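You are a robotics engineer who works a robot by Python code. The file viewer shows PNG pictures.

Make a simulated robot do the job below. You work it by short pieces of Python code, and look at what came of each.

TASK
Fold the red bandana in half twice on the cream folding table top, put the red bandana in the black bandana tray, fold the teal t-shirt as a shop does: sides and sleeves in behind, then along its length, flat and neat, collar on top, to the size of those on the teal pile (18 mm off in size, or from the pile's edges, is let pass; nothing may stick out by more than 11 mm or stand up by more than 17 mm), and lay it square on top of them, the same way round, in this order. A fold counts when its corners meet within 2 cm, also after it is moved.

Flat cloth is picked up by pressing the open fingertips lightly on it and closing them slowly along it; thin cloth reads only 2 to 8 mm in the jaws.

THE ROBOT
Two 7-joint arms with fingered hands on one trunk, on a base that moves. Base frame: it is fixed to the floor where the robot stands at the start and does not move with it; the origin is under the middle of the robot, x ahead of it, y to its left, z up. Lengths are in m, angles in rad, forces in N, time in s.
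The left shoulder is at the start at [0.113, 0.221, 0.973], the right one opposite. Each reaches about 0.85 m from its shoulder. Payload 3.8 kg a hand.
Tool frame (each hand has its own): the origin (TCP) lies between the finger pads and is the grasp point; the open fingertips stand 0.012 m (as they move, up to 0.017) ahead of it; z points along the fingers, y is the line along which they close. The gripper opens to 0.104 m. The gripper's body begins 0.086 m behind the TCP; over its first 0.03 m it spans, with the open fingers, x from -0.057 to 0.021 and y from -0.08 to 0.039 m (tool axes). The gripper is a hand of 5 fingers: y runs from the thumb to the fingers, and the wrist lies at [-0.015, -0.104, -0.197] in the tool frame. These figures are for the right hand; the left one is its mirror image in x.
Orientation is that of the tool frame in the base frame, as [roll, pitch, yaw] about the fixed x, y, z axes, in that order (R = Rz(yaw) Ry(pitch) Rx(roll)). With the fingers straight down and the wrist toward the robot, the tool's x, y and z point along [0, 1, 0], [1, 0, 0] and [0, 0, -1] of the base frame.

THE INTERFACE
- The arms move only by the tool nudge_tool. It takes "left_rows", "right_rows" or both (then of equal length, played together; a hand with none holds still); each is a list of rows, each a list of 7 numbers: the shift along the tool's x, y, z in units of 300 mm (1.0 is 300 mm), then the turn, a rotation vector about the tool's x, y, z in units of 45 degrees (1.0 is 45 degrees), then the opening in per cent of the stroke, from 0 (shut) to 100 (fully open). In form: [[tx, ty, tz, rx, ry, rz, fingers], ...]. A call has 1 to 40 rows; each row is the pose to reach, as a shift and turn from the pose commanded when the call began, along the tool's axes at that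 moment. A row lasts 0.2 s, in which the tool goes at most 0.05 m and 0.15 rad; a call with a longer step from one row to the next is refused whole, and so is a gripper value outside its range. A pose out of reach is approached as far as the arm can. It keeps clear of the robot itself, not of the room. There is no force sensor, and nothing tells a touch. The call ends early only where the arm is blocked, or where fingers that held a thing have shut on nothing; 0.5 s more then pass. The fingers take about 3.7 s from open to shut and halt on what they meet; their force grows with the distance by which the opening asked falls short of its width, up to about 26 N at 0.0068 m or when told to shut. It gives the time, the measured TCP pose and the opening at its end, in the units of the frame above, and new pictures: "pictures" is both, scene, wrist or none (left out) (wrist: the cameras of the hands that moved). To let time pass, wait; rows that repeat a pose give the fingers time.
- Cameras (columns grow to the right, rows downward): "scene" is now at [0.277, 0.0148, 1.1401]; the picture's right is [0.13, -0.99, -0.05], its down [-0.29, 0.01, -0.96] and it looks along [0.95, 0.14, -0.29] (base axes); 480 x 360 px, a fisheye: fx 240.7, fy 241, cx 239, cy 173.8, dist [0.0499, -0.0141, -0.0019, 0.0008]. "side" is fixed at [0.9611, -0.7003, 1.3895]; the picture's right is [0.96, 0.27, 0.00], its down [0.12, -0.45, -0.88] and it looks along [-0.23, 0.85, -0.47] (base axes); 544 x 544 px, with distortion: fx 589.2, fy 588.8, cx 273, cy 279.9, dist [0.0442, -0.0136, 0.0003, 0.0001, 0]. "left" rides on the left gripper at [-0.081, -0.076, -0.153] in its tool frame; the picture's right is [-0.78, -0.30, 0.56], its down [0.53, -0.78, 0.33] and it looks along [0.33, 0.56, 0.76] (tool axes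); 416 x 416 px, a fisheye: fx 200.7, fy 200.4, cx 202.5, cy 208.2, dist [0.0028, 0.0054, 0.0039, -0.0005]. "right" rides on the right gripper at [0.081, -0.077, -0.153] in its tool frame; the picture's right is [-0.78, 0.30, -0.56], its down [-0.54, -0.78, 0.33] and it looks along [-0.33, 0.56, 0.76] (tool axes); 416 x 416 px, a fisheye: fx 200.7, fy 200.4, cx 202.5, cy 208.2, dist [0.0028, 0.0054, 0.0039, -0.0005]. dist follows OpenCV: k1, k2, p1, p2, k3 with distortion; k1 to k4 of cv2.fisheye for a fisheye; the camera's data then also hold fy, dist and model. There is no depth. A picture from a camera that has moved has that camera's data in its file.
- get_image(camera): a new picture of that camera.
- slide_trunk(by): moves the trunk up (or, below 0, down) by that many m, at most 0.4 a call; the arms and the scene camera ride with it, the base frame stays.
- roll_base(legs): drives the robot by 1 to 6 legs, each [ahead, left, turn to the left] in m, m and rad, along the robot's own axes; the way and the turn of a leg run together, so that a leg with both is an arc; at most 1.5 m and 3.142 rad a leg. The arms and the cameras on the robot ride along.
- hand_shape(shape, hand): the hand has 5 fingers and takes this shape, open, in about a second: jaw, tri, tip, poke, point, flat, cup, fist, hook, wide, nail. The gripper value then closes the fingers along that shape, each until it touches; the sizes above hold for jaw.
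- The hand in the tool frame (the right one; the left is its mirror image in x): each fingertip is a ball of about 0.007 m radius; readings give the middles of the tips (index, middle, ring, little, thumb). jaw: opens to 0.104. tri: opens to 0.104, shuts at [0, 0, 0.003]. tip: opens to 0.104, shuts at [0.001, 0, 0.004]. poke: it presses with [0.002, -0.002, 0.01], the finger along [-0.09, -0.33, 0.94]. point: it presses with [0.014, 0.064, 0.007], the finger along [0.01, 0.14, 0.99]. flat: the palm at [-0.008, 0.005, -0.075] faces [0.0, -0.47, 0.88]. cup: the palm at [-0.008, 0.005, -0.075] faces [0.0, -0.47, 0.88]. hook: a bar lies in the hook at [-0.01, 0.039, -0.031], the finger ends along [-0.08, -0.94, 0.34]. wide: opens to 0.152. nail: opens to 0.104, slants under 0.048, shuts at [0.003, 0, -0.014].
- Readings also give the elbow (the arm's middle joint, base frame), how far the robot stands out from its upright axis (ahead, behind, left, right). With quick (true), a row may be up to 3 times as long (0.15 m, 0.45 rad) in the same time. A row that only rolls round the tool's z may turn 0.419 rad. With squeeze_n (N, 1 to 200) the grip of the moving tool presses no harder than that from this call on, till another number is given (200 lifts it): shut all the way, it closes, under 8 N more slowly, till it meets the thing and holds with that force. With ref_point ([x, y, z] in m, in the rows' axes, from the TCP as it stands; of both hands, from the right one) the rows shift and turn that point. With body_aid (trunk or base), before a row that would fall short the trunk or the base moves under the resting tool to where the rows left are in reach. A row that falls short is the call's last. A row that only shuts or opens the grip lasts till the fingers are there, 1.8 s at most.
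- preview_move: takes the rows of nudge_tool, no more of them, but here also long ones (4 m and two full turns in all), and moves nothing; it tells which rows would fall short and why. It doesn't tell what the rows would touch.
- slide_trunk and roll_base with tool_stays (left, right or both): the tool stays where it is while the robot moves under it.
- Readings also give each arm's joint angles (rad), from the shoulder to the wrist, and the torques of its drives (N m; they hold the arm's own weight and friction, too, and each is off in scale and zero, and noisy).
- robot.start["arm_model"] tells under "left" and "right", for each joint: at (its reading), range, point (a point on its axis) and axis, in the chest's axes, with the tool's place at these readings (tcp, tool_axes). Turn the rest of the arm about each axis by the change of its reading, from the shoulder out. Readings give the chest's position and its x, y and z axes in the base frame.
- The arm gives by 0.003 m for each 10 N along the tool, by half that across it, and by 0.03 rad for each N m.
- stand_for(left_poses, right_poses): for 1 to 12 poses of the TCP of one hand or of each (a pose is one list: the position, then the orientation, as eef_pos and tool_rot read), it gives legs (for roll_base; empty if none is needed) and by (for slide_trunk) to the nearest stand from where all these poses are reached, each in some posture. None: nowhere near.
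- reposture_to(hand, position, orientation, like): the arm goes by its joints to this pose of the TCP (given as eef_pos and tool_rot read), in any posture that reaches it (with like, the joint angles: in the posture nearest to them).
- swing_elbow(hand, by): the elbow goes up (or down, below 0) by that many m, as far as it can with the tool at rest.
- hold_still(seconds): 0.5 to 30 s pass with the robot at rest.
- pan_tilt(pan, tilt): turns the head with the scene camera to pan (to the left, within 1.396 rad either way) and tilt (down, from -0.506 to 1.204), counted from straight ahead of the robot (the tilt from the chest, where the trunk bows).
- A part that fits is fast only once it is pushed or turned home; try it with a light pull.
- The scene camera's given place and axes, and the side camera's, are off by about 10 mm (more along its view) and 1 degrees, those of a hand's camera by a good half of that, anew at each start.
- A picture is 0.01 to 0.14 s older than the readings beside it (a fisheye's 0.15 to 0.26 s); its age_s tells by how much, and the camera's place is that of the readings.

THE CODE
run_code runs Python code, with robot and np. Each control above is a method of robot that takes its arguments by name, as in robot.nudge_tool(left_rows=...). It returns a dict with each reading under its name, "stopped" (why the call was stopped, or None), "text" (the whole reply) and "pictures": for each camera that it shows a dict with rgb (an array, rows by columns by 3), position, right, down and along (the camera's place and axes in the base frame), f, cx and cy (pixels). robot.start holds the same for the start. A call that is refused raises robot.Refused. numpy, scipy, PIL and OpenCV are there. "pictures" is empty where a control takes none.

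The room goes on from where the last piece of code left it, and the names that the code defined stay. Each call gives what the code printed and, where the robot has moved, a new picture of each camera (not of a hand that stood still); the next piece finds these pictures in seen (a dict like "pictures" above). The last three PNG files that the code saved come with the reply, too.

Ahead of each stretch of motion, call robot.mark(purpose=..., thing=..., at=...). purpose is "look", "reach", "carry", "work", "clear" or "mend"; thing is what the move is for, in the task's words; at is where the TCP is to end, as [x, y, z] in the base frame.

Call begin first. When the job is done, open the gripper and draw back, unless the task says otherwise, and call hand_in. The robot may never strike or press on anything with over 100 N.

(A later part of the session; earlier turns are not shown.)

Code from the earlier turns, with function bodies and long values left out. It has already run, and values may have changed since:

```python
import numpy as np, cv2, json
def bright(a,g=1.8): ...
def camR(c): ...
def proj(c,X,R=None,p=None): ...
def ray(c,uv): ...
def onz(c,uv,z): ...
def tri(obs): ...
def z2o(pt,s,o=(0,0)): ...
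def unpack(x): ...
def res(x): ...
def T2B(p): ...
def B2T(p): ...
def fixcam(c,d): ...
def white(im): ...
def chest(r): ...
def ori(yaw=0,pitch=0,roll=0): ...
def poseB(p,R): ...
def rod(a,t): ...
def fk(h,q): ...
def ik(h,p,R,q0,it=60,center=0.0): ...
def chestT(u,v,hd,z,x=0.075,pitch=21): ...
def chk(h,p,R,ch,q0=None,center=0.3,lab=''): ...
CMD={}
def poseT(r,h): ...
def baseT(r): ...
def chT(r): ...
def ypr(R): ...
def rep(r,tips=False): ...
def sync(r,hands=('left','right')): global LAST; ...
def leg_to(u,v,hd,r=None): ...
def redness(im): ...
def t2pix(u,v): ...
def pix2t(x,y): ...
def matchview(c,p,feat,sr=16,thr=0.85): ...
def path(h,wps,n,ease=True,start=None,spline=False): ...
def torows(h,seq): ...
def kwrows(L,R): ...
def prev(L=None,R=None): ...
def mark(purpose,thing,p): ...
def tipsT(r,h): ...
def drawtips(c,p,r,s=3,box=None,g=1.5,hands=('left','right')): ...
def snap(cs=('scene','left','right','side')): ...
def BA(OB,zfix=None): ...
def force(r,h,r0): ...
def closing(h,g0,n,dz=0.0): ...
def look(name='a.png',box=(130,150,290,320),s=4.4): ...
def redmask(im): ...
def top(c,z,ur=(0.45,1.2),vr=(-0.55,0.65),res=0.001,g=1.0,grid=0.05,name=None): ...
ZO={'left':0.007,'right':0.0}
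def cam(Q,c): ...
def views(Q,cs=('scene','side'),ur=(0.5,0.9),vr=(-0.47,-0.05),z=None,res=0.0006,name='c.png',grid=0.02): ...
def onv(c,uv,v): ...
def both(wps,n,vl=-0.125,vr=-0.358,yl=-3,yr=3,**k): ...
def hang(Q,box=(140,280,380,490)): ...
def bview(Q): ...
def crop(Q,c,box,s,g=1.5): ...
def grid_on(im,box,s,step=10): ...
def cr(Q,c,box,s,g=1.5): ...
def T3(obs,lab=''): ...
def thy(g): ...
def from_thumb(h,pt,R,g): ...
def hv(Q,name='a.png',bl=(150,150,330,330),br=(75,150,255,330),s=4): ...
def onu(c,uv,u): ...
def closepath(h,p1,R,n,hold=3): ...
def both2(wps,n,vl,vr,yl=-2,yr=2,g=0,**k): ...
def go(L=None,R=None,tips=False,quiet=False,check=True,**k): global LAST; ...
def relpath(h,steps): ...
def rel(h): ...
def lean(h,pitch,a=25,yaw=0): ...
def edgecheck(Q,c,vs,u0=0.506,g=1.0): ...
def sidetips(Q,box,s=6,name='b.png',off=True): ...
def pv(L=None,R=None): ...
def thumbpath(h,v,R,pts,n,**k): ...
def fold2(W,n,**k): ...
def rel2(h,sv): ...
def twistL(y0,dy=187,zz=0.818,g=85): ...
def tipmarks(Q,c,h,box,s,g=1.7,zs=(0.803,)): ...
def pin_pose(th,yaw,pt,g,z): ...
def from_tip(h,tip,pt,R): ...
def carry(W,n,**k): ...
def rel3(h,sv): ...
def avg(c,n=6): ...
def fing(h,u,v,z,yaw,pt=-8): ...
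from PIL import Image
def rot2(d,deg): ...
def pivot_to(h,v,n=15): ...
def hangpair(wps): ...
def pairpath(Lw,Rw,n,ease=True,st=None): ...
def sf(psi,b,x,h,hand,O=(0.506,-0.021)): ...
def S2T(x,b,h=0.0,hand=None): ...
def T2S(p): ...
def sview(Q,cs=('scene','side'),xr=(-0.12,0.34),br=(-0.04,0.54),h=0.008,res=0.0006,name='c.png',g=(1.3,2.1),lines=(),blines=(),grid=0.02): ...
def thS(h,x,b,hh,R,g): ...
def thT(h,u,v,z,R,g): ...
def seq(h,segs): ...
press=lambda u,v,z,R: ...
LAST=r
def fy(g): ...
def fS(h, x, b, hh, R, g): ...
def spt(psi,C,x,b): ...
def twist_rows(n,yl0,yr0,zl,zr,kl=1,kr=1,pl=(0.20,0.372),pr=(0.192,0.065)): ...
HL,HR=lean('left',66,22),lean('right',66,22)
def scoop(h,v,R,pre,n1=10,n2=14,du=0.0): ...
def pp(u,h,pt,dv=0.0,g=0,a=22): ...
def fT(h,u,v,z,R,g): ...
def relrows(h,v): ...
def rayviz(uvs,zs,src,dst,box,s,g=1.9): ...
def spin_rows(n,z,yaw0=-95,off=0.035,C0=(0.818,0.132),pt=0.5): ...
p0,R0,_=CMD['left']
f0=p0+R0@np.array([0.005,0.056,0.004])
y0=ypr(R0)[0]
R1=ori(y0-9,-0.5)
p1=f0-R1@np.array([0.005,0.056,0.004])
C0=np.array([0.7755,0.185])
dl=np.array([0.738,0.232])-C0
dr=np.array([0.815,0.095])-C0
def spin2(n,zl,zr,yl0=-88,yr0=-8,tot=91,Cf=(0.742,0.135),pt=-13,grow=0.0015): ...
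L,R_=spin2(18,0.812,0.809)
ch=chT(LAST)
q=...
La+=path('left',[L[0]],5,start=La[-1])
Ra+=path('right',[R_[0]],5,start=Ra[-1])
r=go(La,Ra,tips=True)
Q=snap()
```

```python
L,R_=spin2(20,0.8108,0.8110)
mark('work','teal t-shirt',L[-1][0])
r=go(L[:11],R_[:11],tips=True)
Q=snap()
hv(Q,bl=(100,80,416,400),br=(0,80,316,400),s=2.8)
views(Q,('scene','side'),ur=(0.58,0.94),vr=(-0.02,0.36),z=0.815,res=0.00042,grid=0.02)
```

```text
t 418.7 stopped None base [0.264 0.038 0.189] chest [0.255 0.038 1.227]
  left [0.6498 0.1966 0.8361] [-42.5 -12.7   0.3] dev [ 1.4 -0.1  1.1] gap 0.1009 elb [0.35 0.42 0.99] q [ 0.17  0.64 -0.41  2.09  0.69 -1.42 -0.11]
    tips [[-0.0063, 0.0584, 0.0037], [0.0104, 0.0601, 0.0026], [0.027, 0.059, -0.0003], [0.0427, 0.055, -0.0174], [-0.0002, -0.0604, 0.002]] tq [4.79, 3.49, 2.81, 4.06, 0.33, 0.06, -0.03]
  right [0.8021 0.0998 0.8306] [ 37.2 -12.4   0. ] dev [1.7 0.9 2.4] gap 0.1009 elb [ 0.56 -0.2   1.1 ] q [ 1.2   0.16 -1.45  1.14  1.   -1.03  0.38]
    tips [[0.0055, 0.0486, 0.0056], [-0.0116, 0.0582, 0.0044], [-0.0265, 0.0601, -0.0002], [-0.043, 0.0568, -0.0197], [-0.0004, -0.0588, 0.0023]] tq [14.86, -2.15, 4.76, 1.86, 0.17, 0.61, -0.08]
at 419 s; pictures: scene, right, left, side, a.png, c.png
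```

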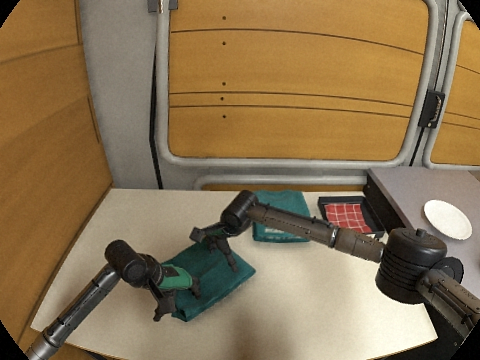

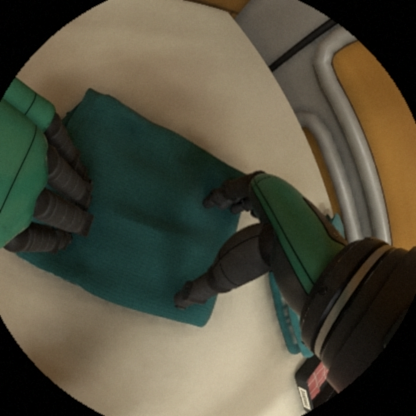

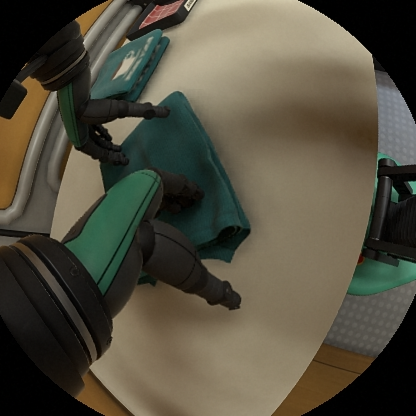

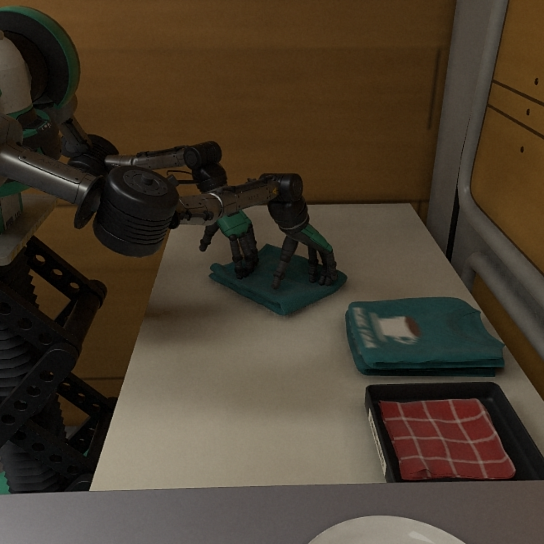

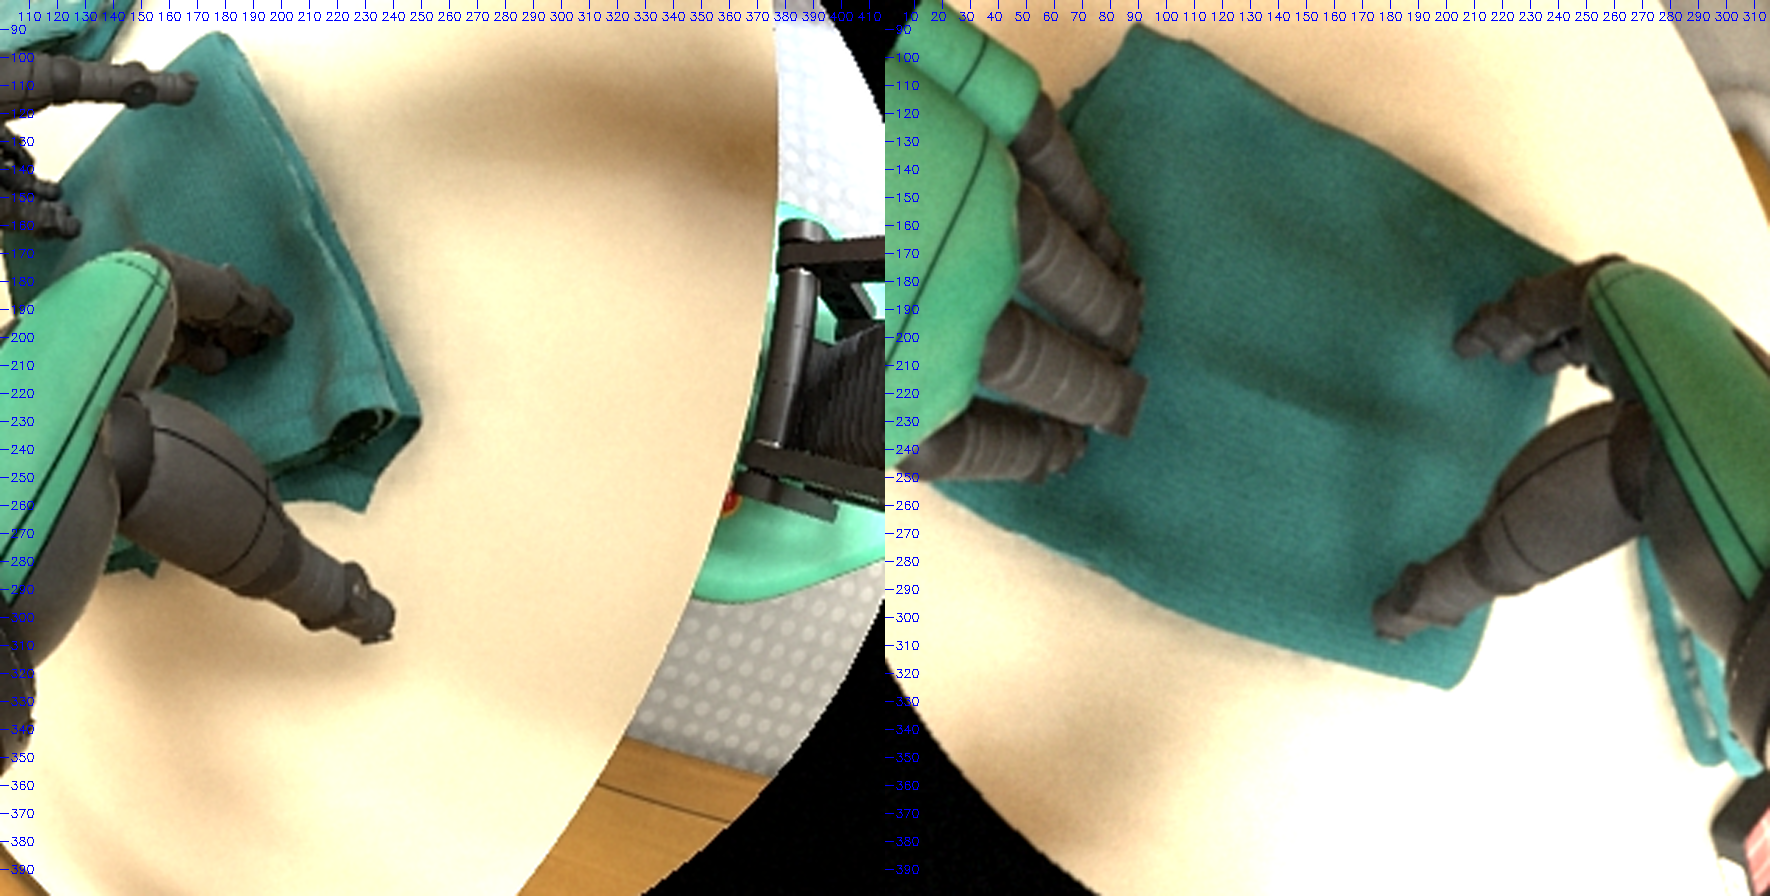

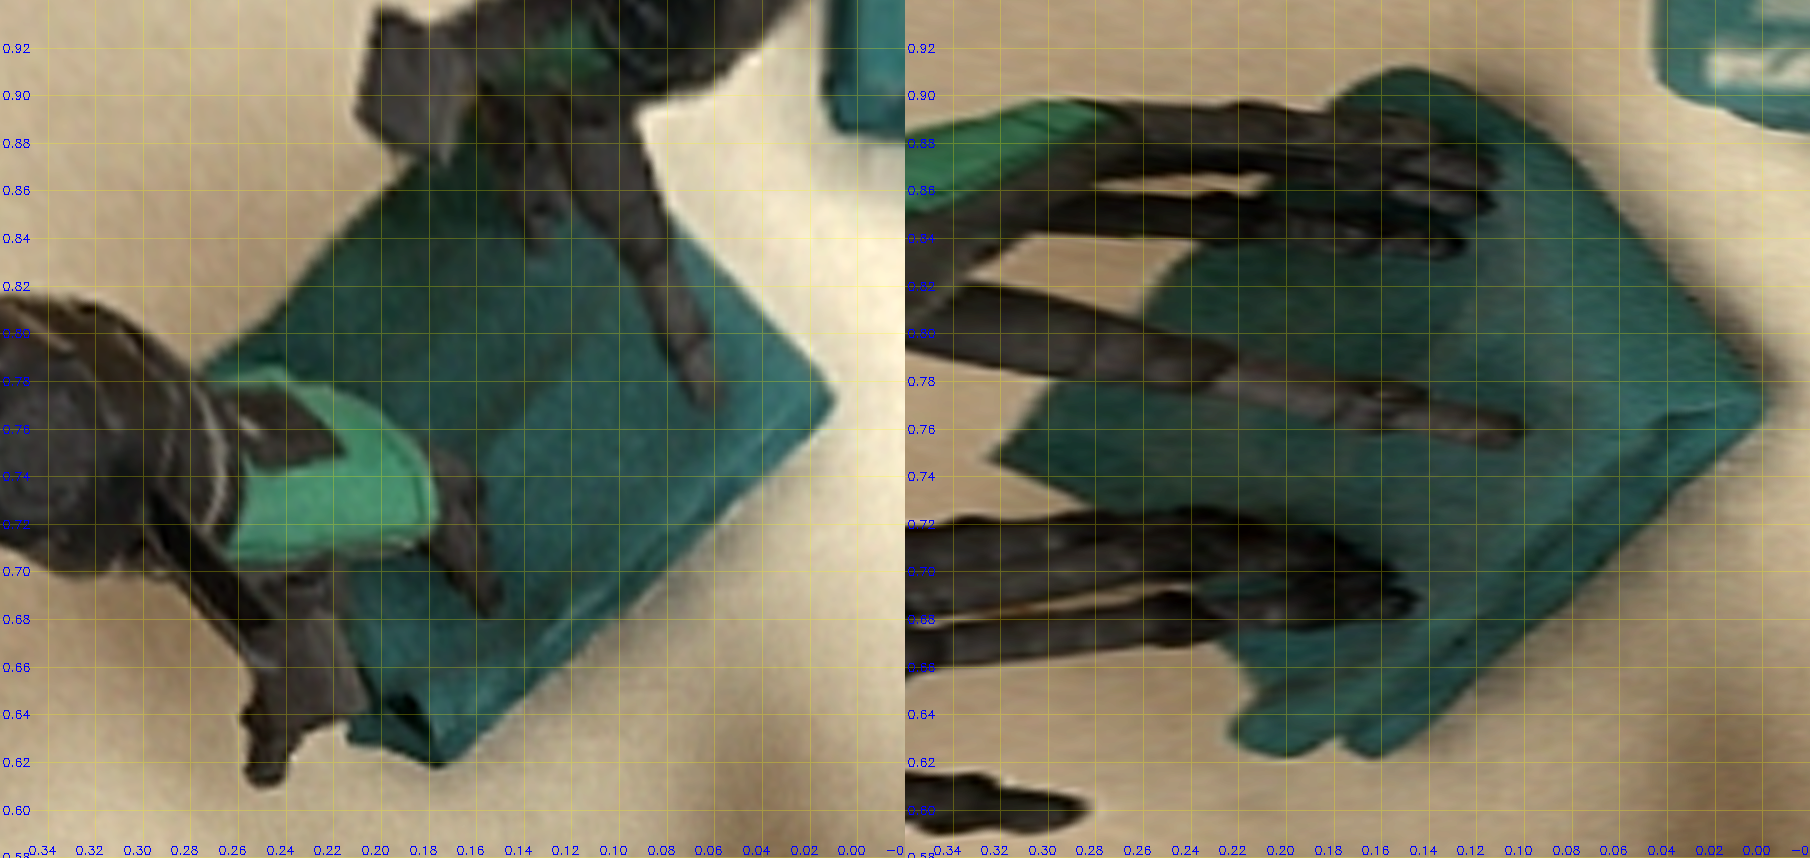

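```python
L,R_=spin2(20,0.8108,0.8118)
r=go(L[11:],R_[11:],tips=True)
for h in ('left','right'): print(h,(tipsT(r,h)-np.array([0,0,ZO[h]]))[1].round(4))
Q={c:avg(c,2) for c in ('scene','side','left','right')}
hv(Q,bl=(100,80,416,400),br=(0,80,316,400),s=2.8)
views(Q,('scene','side'),ur=(0.56,0.92),vr=(-0.02,0.32),z=0.808,res=0.0004,grid=0.02)
```

```text
t 421.9 stopped None base [0.264 0.038 0.189] chest [0.255 0.038 1.227]
  left [0.6388 0.0819 0.8356] [  3.2 -12.8   0.1] dev [ 0.3 -0.1  0.6] gap 0.1013 elb [0.35 0.3  0.94] q [ 0.18  0.21 -0.66  2.05 -0.05 -1.7   0.73]
    tips [[-0.0055, 0.0587, 0.0018], [0.0102, 0.0587, 0.0041], [0.027, 0.0602, -0.0003], [0.0427, 0.055, -0.0174], [-0.0002, -0.0604, 0.002]] tq [4.97, -3.21, 1.19, 4.63, 0.12, 0.21, -0.01]
  right [0.8163 0.1228 0.8304] [ 82.8 -12.5   0.1] dev [1.5 0.8 1.4] gap 0.1006 elb [ 0.56 -0.12  1.12] q [ 1.25 -0.1  -1.38  0.6   1.49 -1.08 -0.85]
    tips [[0.0058, 0.05, 0.0048], [-0.0112, 0.059, 0.0042], [-0.0265, 0.0601, -0.0002], [-0.043, 0.0568, -0.0197], [-0.0004, -0.0588, 0.0023]] tq [15.85, -3.47, 2.52, 2.32, 0.27, 0.14, -0.05]
left [0.6944 0.0953 0.8116]
right [0.8345 0.1776 0.8135]
at 422 s; pictures: scene, right, left, side, a.png, c.png
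```

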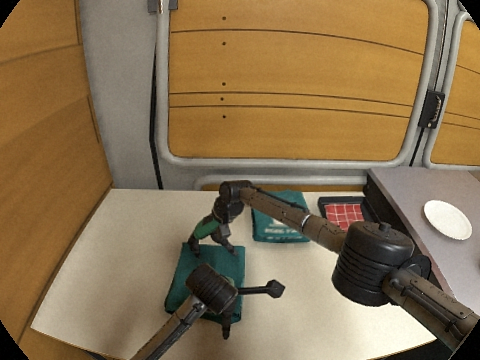

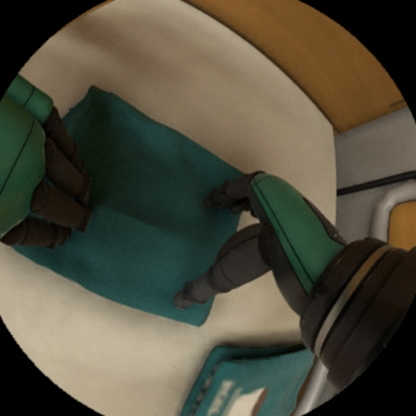

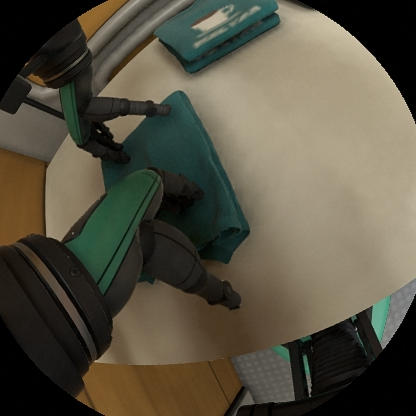

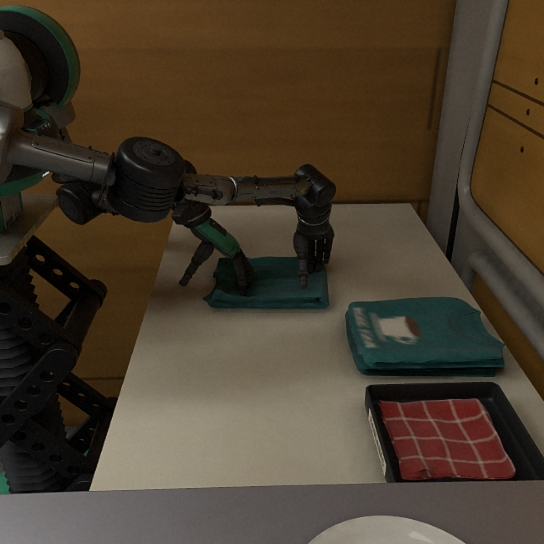

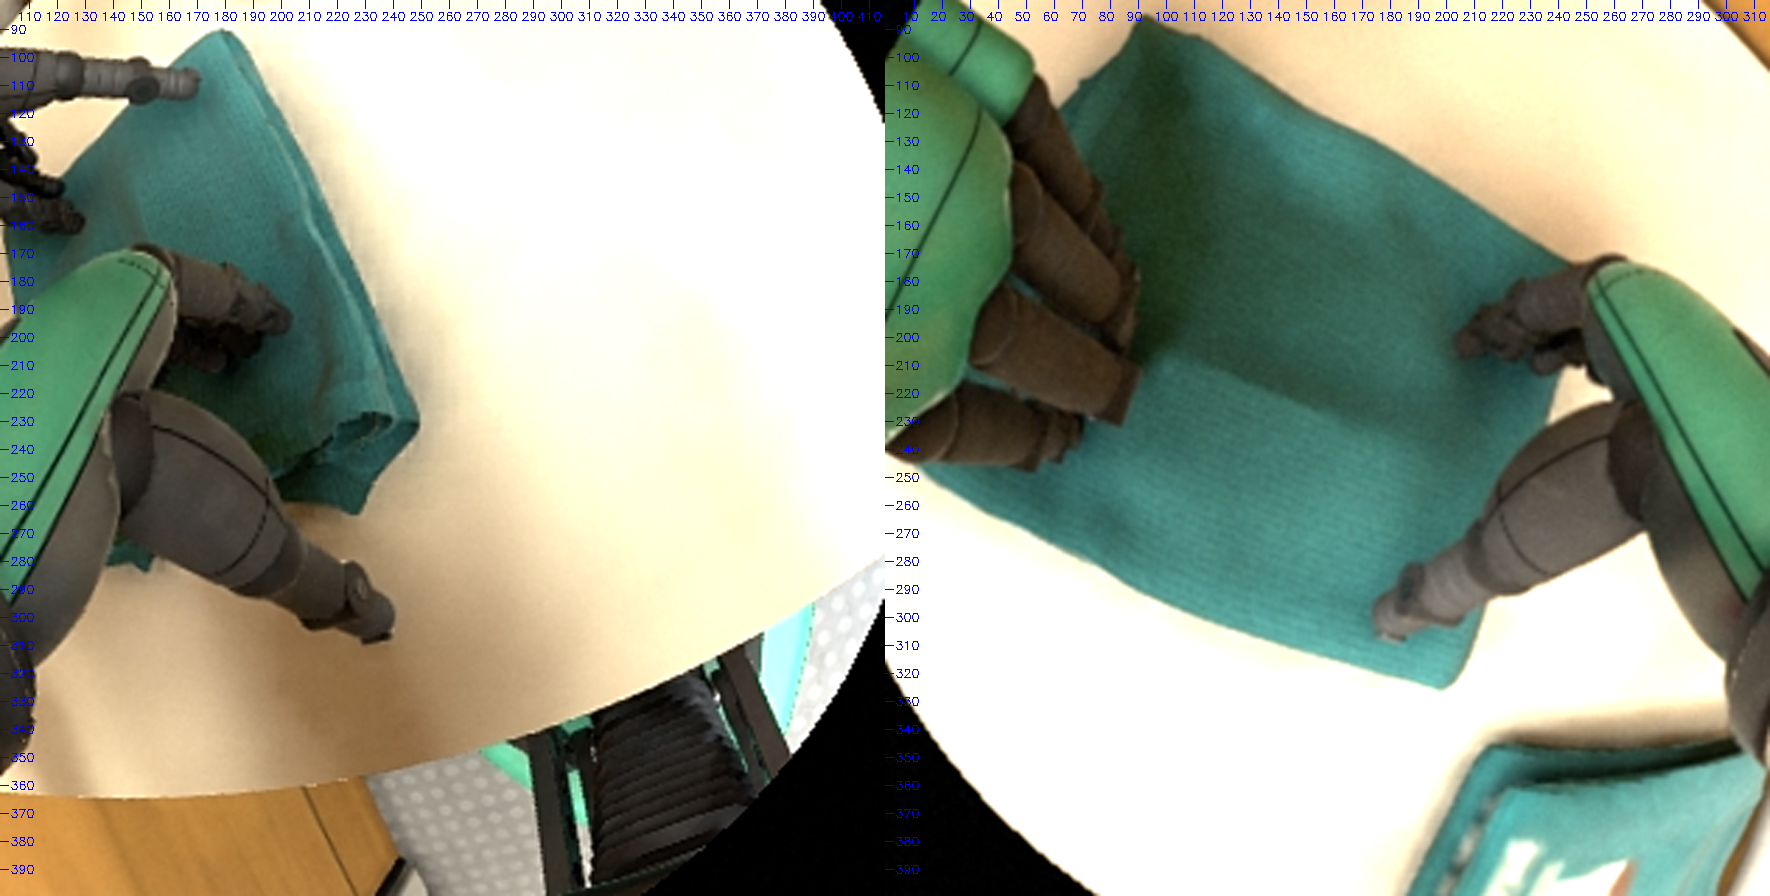

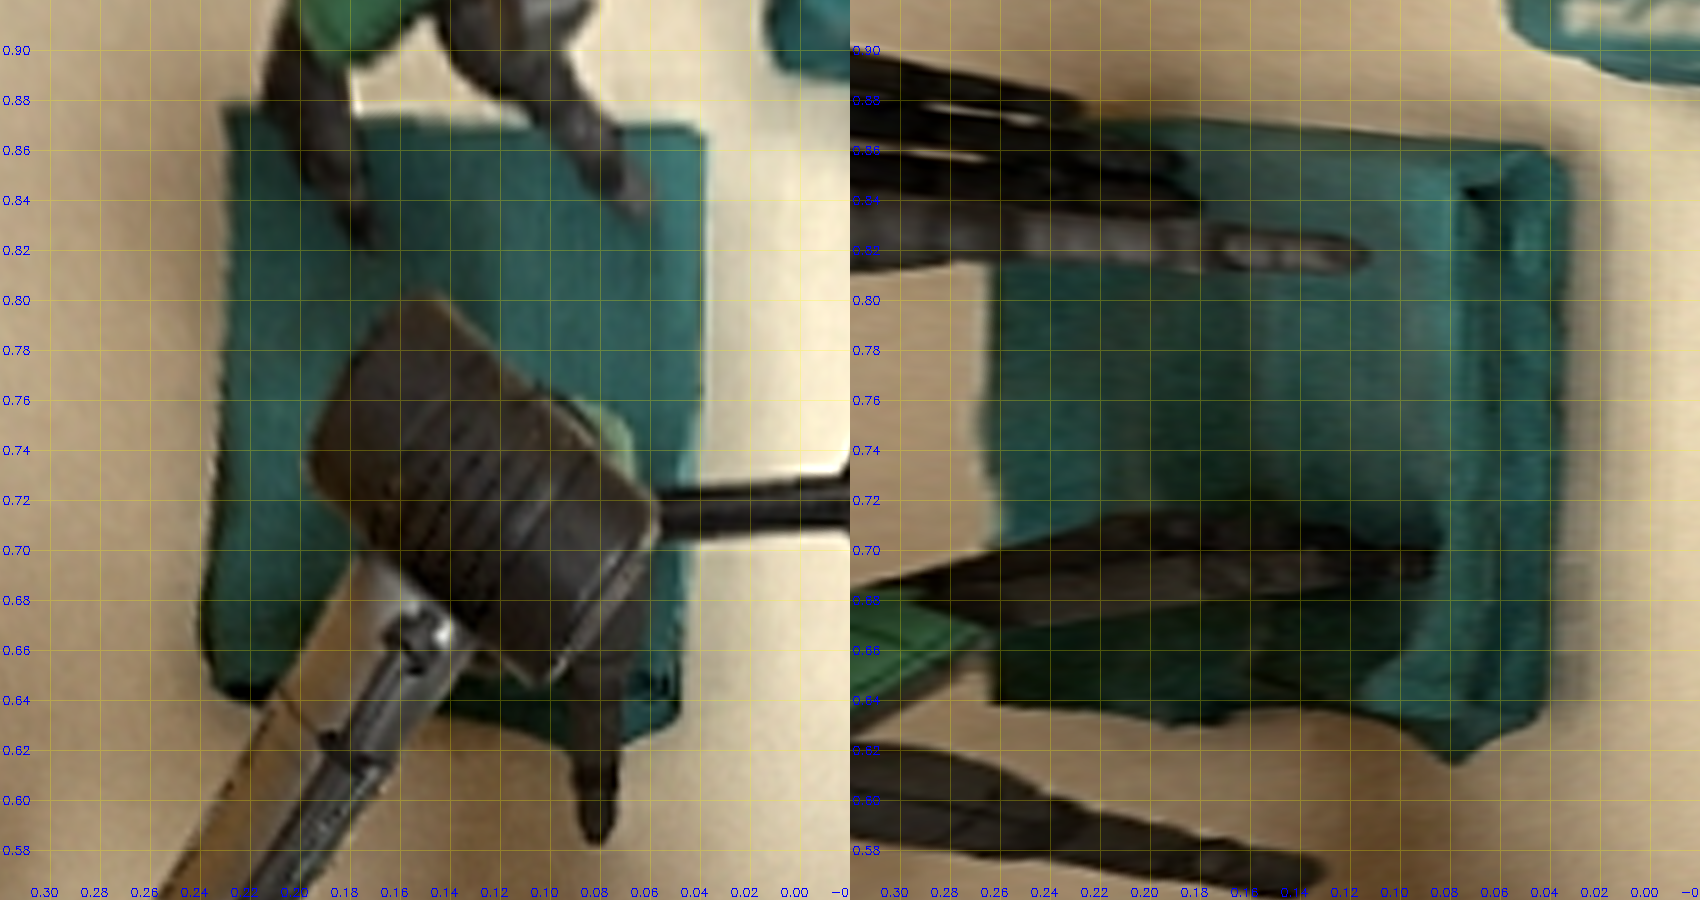

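```python
Cf=np.array([0.742,0.135]); e=(dl-dr)/np.linalg.norm(dl-dr)
L=[];R_=[]
for th in (92,93,93.7):
    a=Cf+rot2(dl+e*0.0015,th); b=Cf+rot2(dr-e*0.0015,th)
    L.append(list(fing('left',a[0],a[1],0.8098,-88+th,-13))); R_.append(list(fing('right',b[0],b[1],0.8118,-8+th,-13)))
mark('carry','teal t-shirt',L[-1][0]-np.array([0.17,0,0]))
r=go(L,R_)
b0=baseT(LAST); cm={h:list(CMD[h]) for h in CMD}
r=robot.roll_base(legs=[leg_to(b0[0]-0.168,b0[1],b0[2])]); sync(r); rep(r,True)
for h in ('left','right'): print(h,(tipsT(r,h)-np.array([0,0,ZO[h]]))[1].round(4))
Q={c:avg(c,2) for c in ('scene','side','left','right')}
hv(Q,bl=(100,80,416,400),br=(0,80,316,400),s=2.8)
views(Q,('scene','side'),ur=(0.42,0.76),vr=(-0.02,0.32),z=0.808,res=0.0004,grid=0.02)
```

```text
t 423.0 stopped None base [0.264 0.038 0.189] chest [0.255 0.038 1.227]
  left [0.6413 0.0773 0.8355] [  5.6 -12.7  -0.1] dev [0.3 0.1 1.5] gap 0.1013 elb [0.36 0.31 0.94] q [ 0.22  0.23 -0.7   2.04 -0.03 -1.71  0.82]
  right [0.8166 0.1257 0.8304] [ 85.3 -12.4   0. ] dev [1.3 0.3 1.4] gap 0.1009 elb [ 0.56 -0.11  1.12] q [ 1.25 -0.14 -1.37  0.53  1.51 -1.09 -0.93]
t 430.0 stopped None base [ 0.094  0.037 -0.384] chest [0.085 0.039 1.227]
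  left [0.4723 0.0765 0.8351] [  5.2 -12.7  -0.2] dev [0. 0. 0.] gap 0.1027 elb [0.19 0.31 0.94] q [ 0.22  0.23 -0.7   2.04 -0.03 -1.71  0.81]
    tips [[-0.0055, 0.0558, 0.0042], [0.0114, 0.0585, 0.0035], [0.0275, 0.0601, -0.0002], [0.0427, 0.055, -0.0174], [-0.0002, -0.0604, 0.002]] tq [4.41, -2.11, 1.11, 4.3, 0.11, 0.07, -0.01]
  right [0.6474 0.1254 0.8306] [ 85.4 -12.3  -0.3] dev [0. 0. 0.] gap 0.1011 elb [ 0.39 -0.11  1.12] q [ 1.25 -0.14 -1.37  0.54  1.5  -1.09 -0.93]
    tips [[0.0065, 0.049, 0.0043], [-0.0112, 0.059, 0.0042], [-0.0265, 0.0601, -0.0002], [-0.043, 0.0568, -0.0197], [-0.0004, -0.0588, 0.0023]] tq [16.2, -2.36, 2.15, 1.92, 0.13, 0.08, -0.1]
left [0.5273 0.0929 0.8118]
right [0.6631 0.1811 0.814 ]
at 431 s; pictures: scene, right, left, side, a.png, c.png
```

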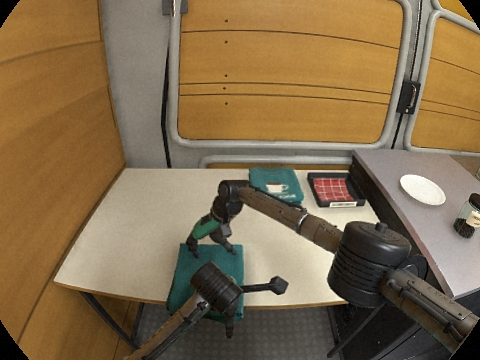

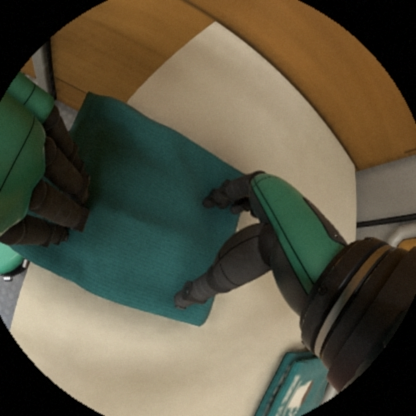

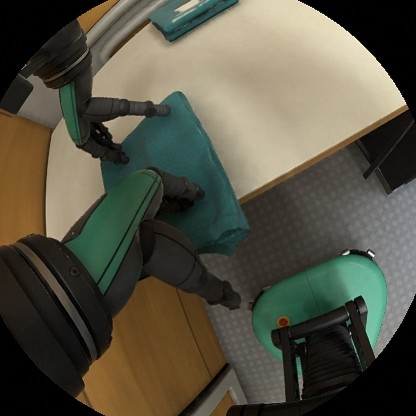

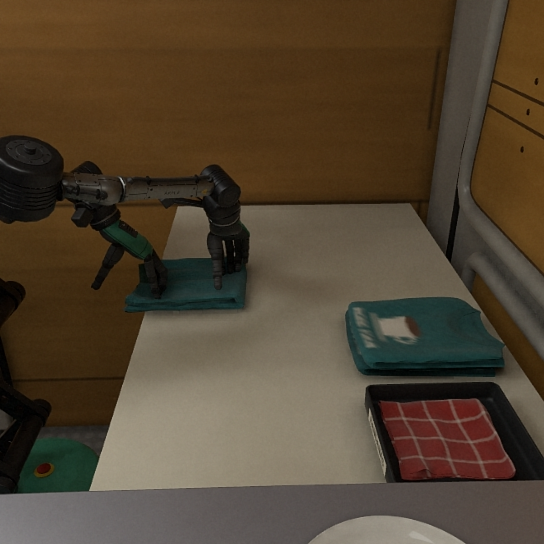

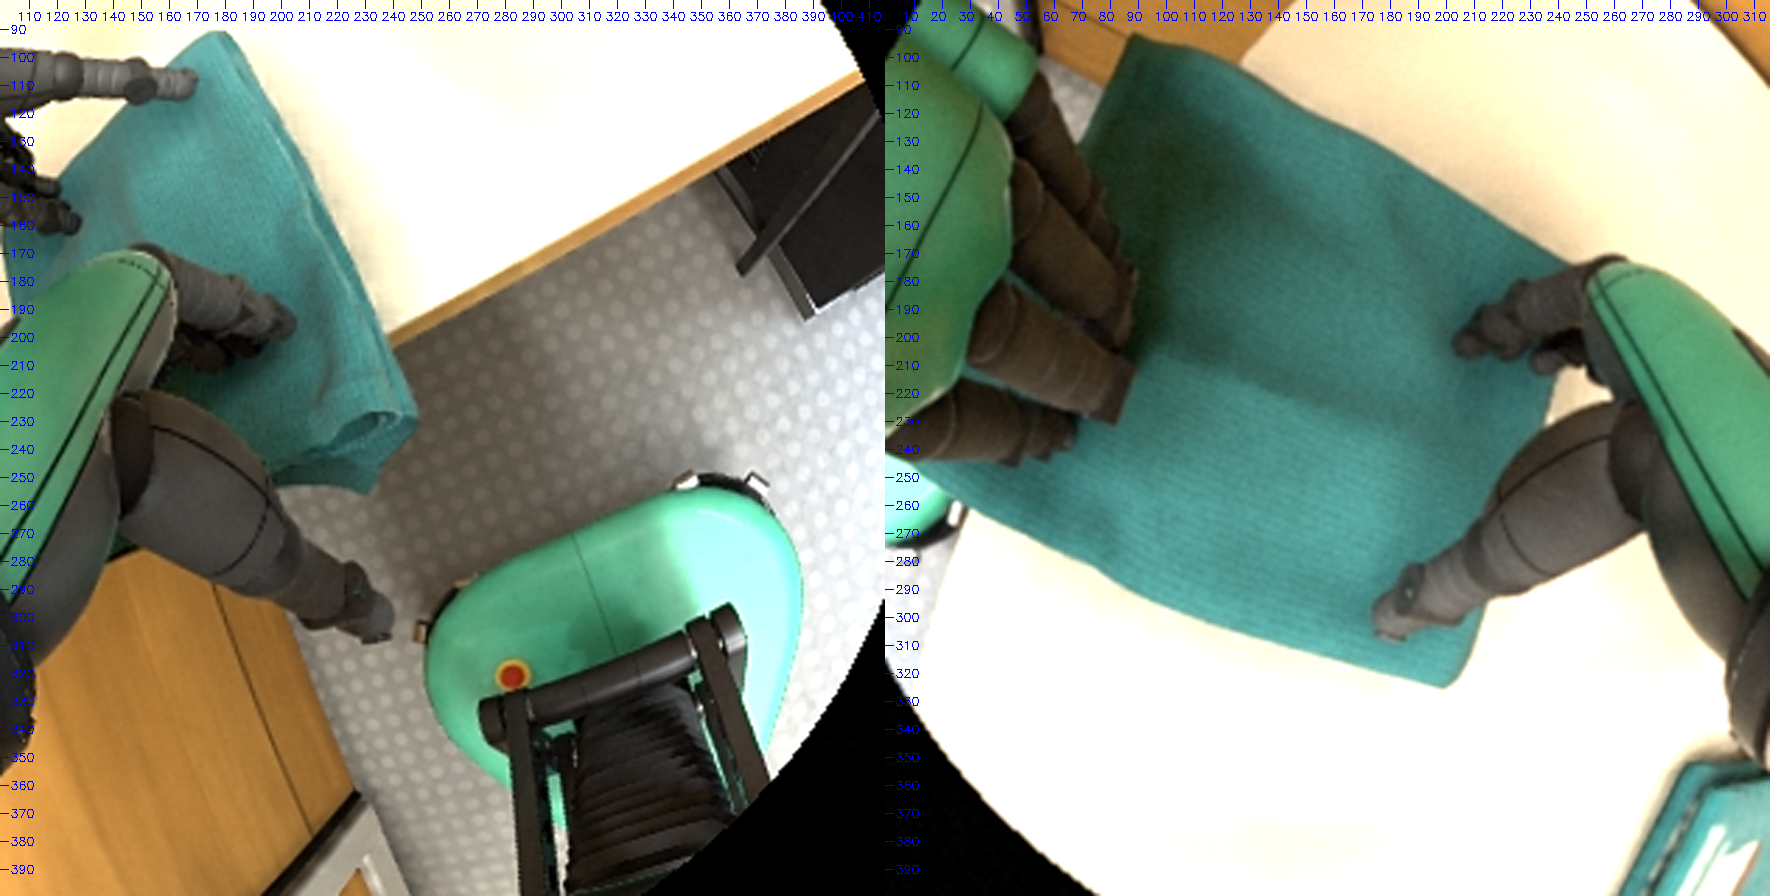

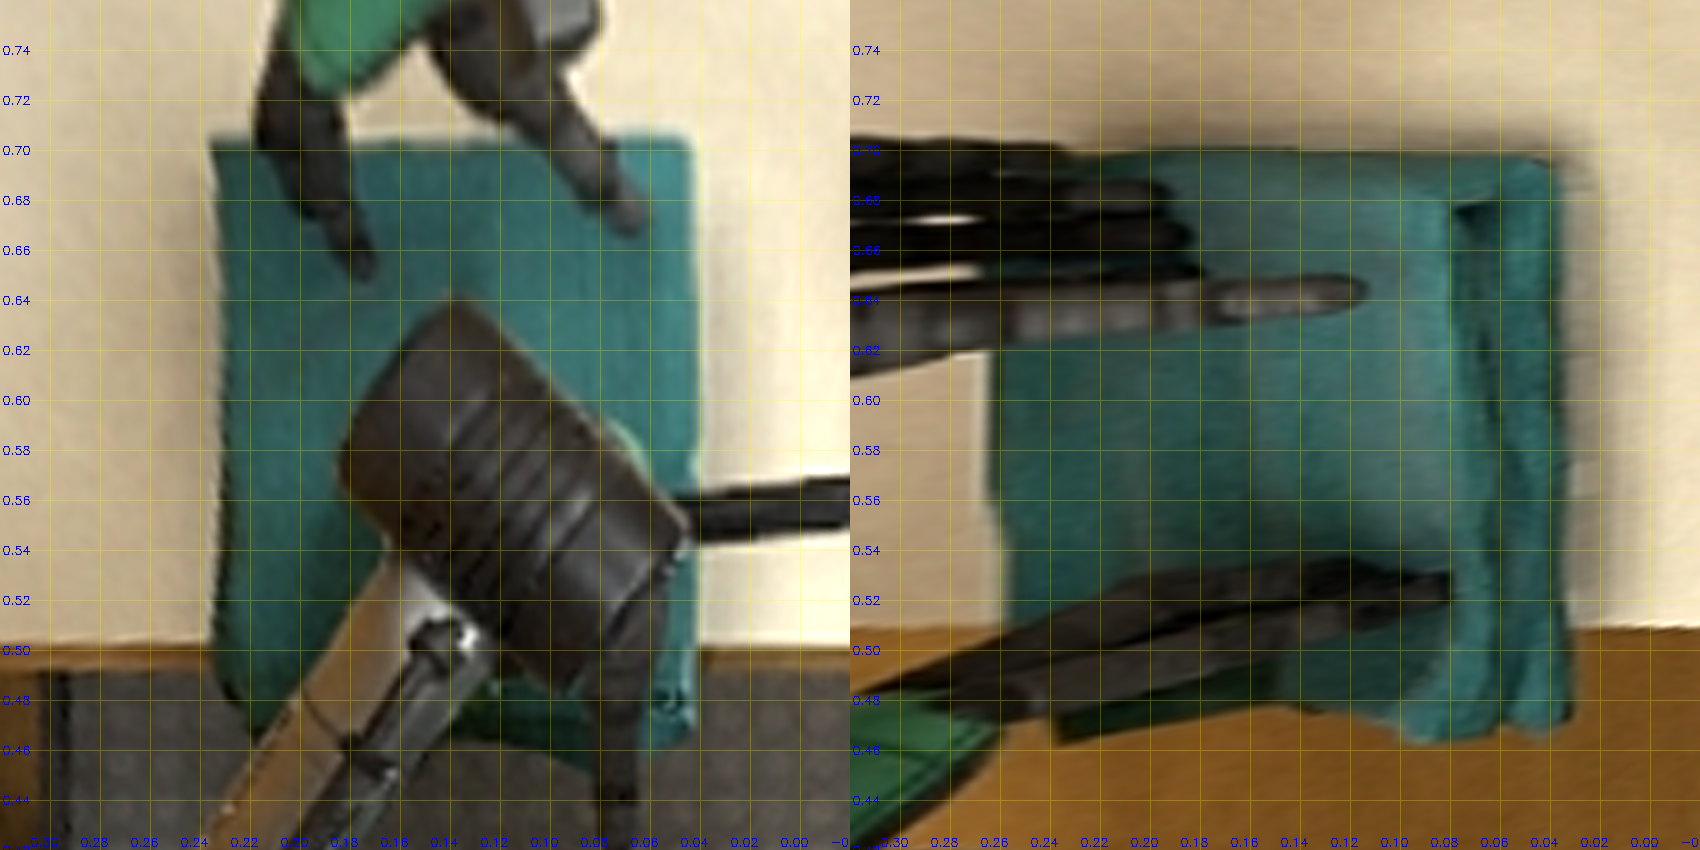

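```python
pL,pR=CMD['left'][0],CMD['right'][0]
L=path('left',[(pL+[0,0,0.035],CMD['left'][1],100),((0.50,0.19,0.90),lean('left',12,12),92),((0.53,0.235,0.895),lean('left',38,22),86)],13,ease=True); L+=[L[-1]]*4
R_=path('right',[(pR+[0,0,0.035],CMD['right'][1],100),((0.61,0.07,0.90),lean('right',10,10,42),92),((0.53,0.035,0.888),lean('right',38,22),86)],17,ease=True)
mark('reach','teal t-shirt',from_thumb('left',(0.46,0.2,0.737),HL,84))
r=go(L,R_,quiet=True)
r=robot.roll_base(legs=[leg_to(0.04,0.04,0)]); sync(r); rep(r)
Q={c:avg(c,3) for c in ('scene','side','left','right')}
views(Q,('scene','side'),ur=(0.42,0.76),vr=(-0.02,0.32),z=0.812,res=0.0004,grid=0.02)
hv(Q,bl=(200,170,400,340),br=(10,170,210,340),s=4.5)
Image.fromarray(cr(Q,'side',(100,240,270,340),9,2.1)).save('b.png')
```

```text
t 436.2 stopped None base [0.038 0.041 0.074] chest [0.032 0.042 1.226]
  left [0.4739 0.2407 0.8943] [  0.5  37.8 -22.1] dev [0. 0. 0.] gap 0.0914 elb [-0.03  0.44  1.01] q [-0.48  0.64 -0.04  2.2   0.11 -0.2   0.72]
  right [0.4751 0.0401 0.8871] [ 0.8 38.  21.8] dev [0. 0. 0.] gap 0.0901 elb [ 0.12 -0.33  0.98] q [ 0.18  0.63 -0.98  2.1  -0.79 -0.79  1.6 ]
at 436 s; pictures: scene, right, left, side, c.png, a.png, b.png
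```

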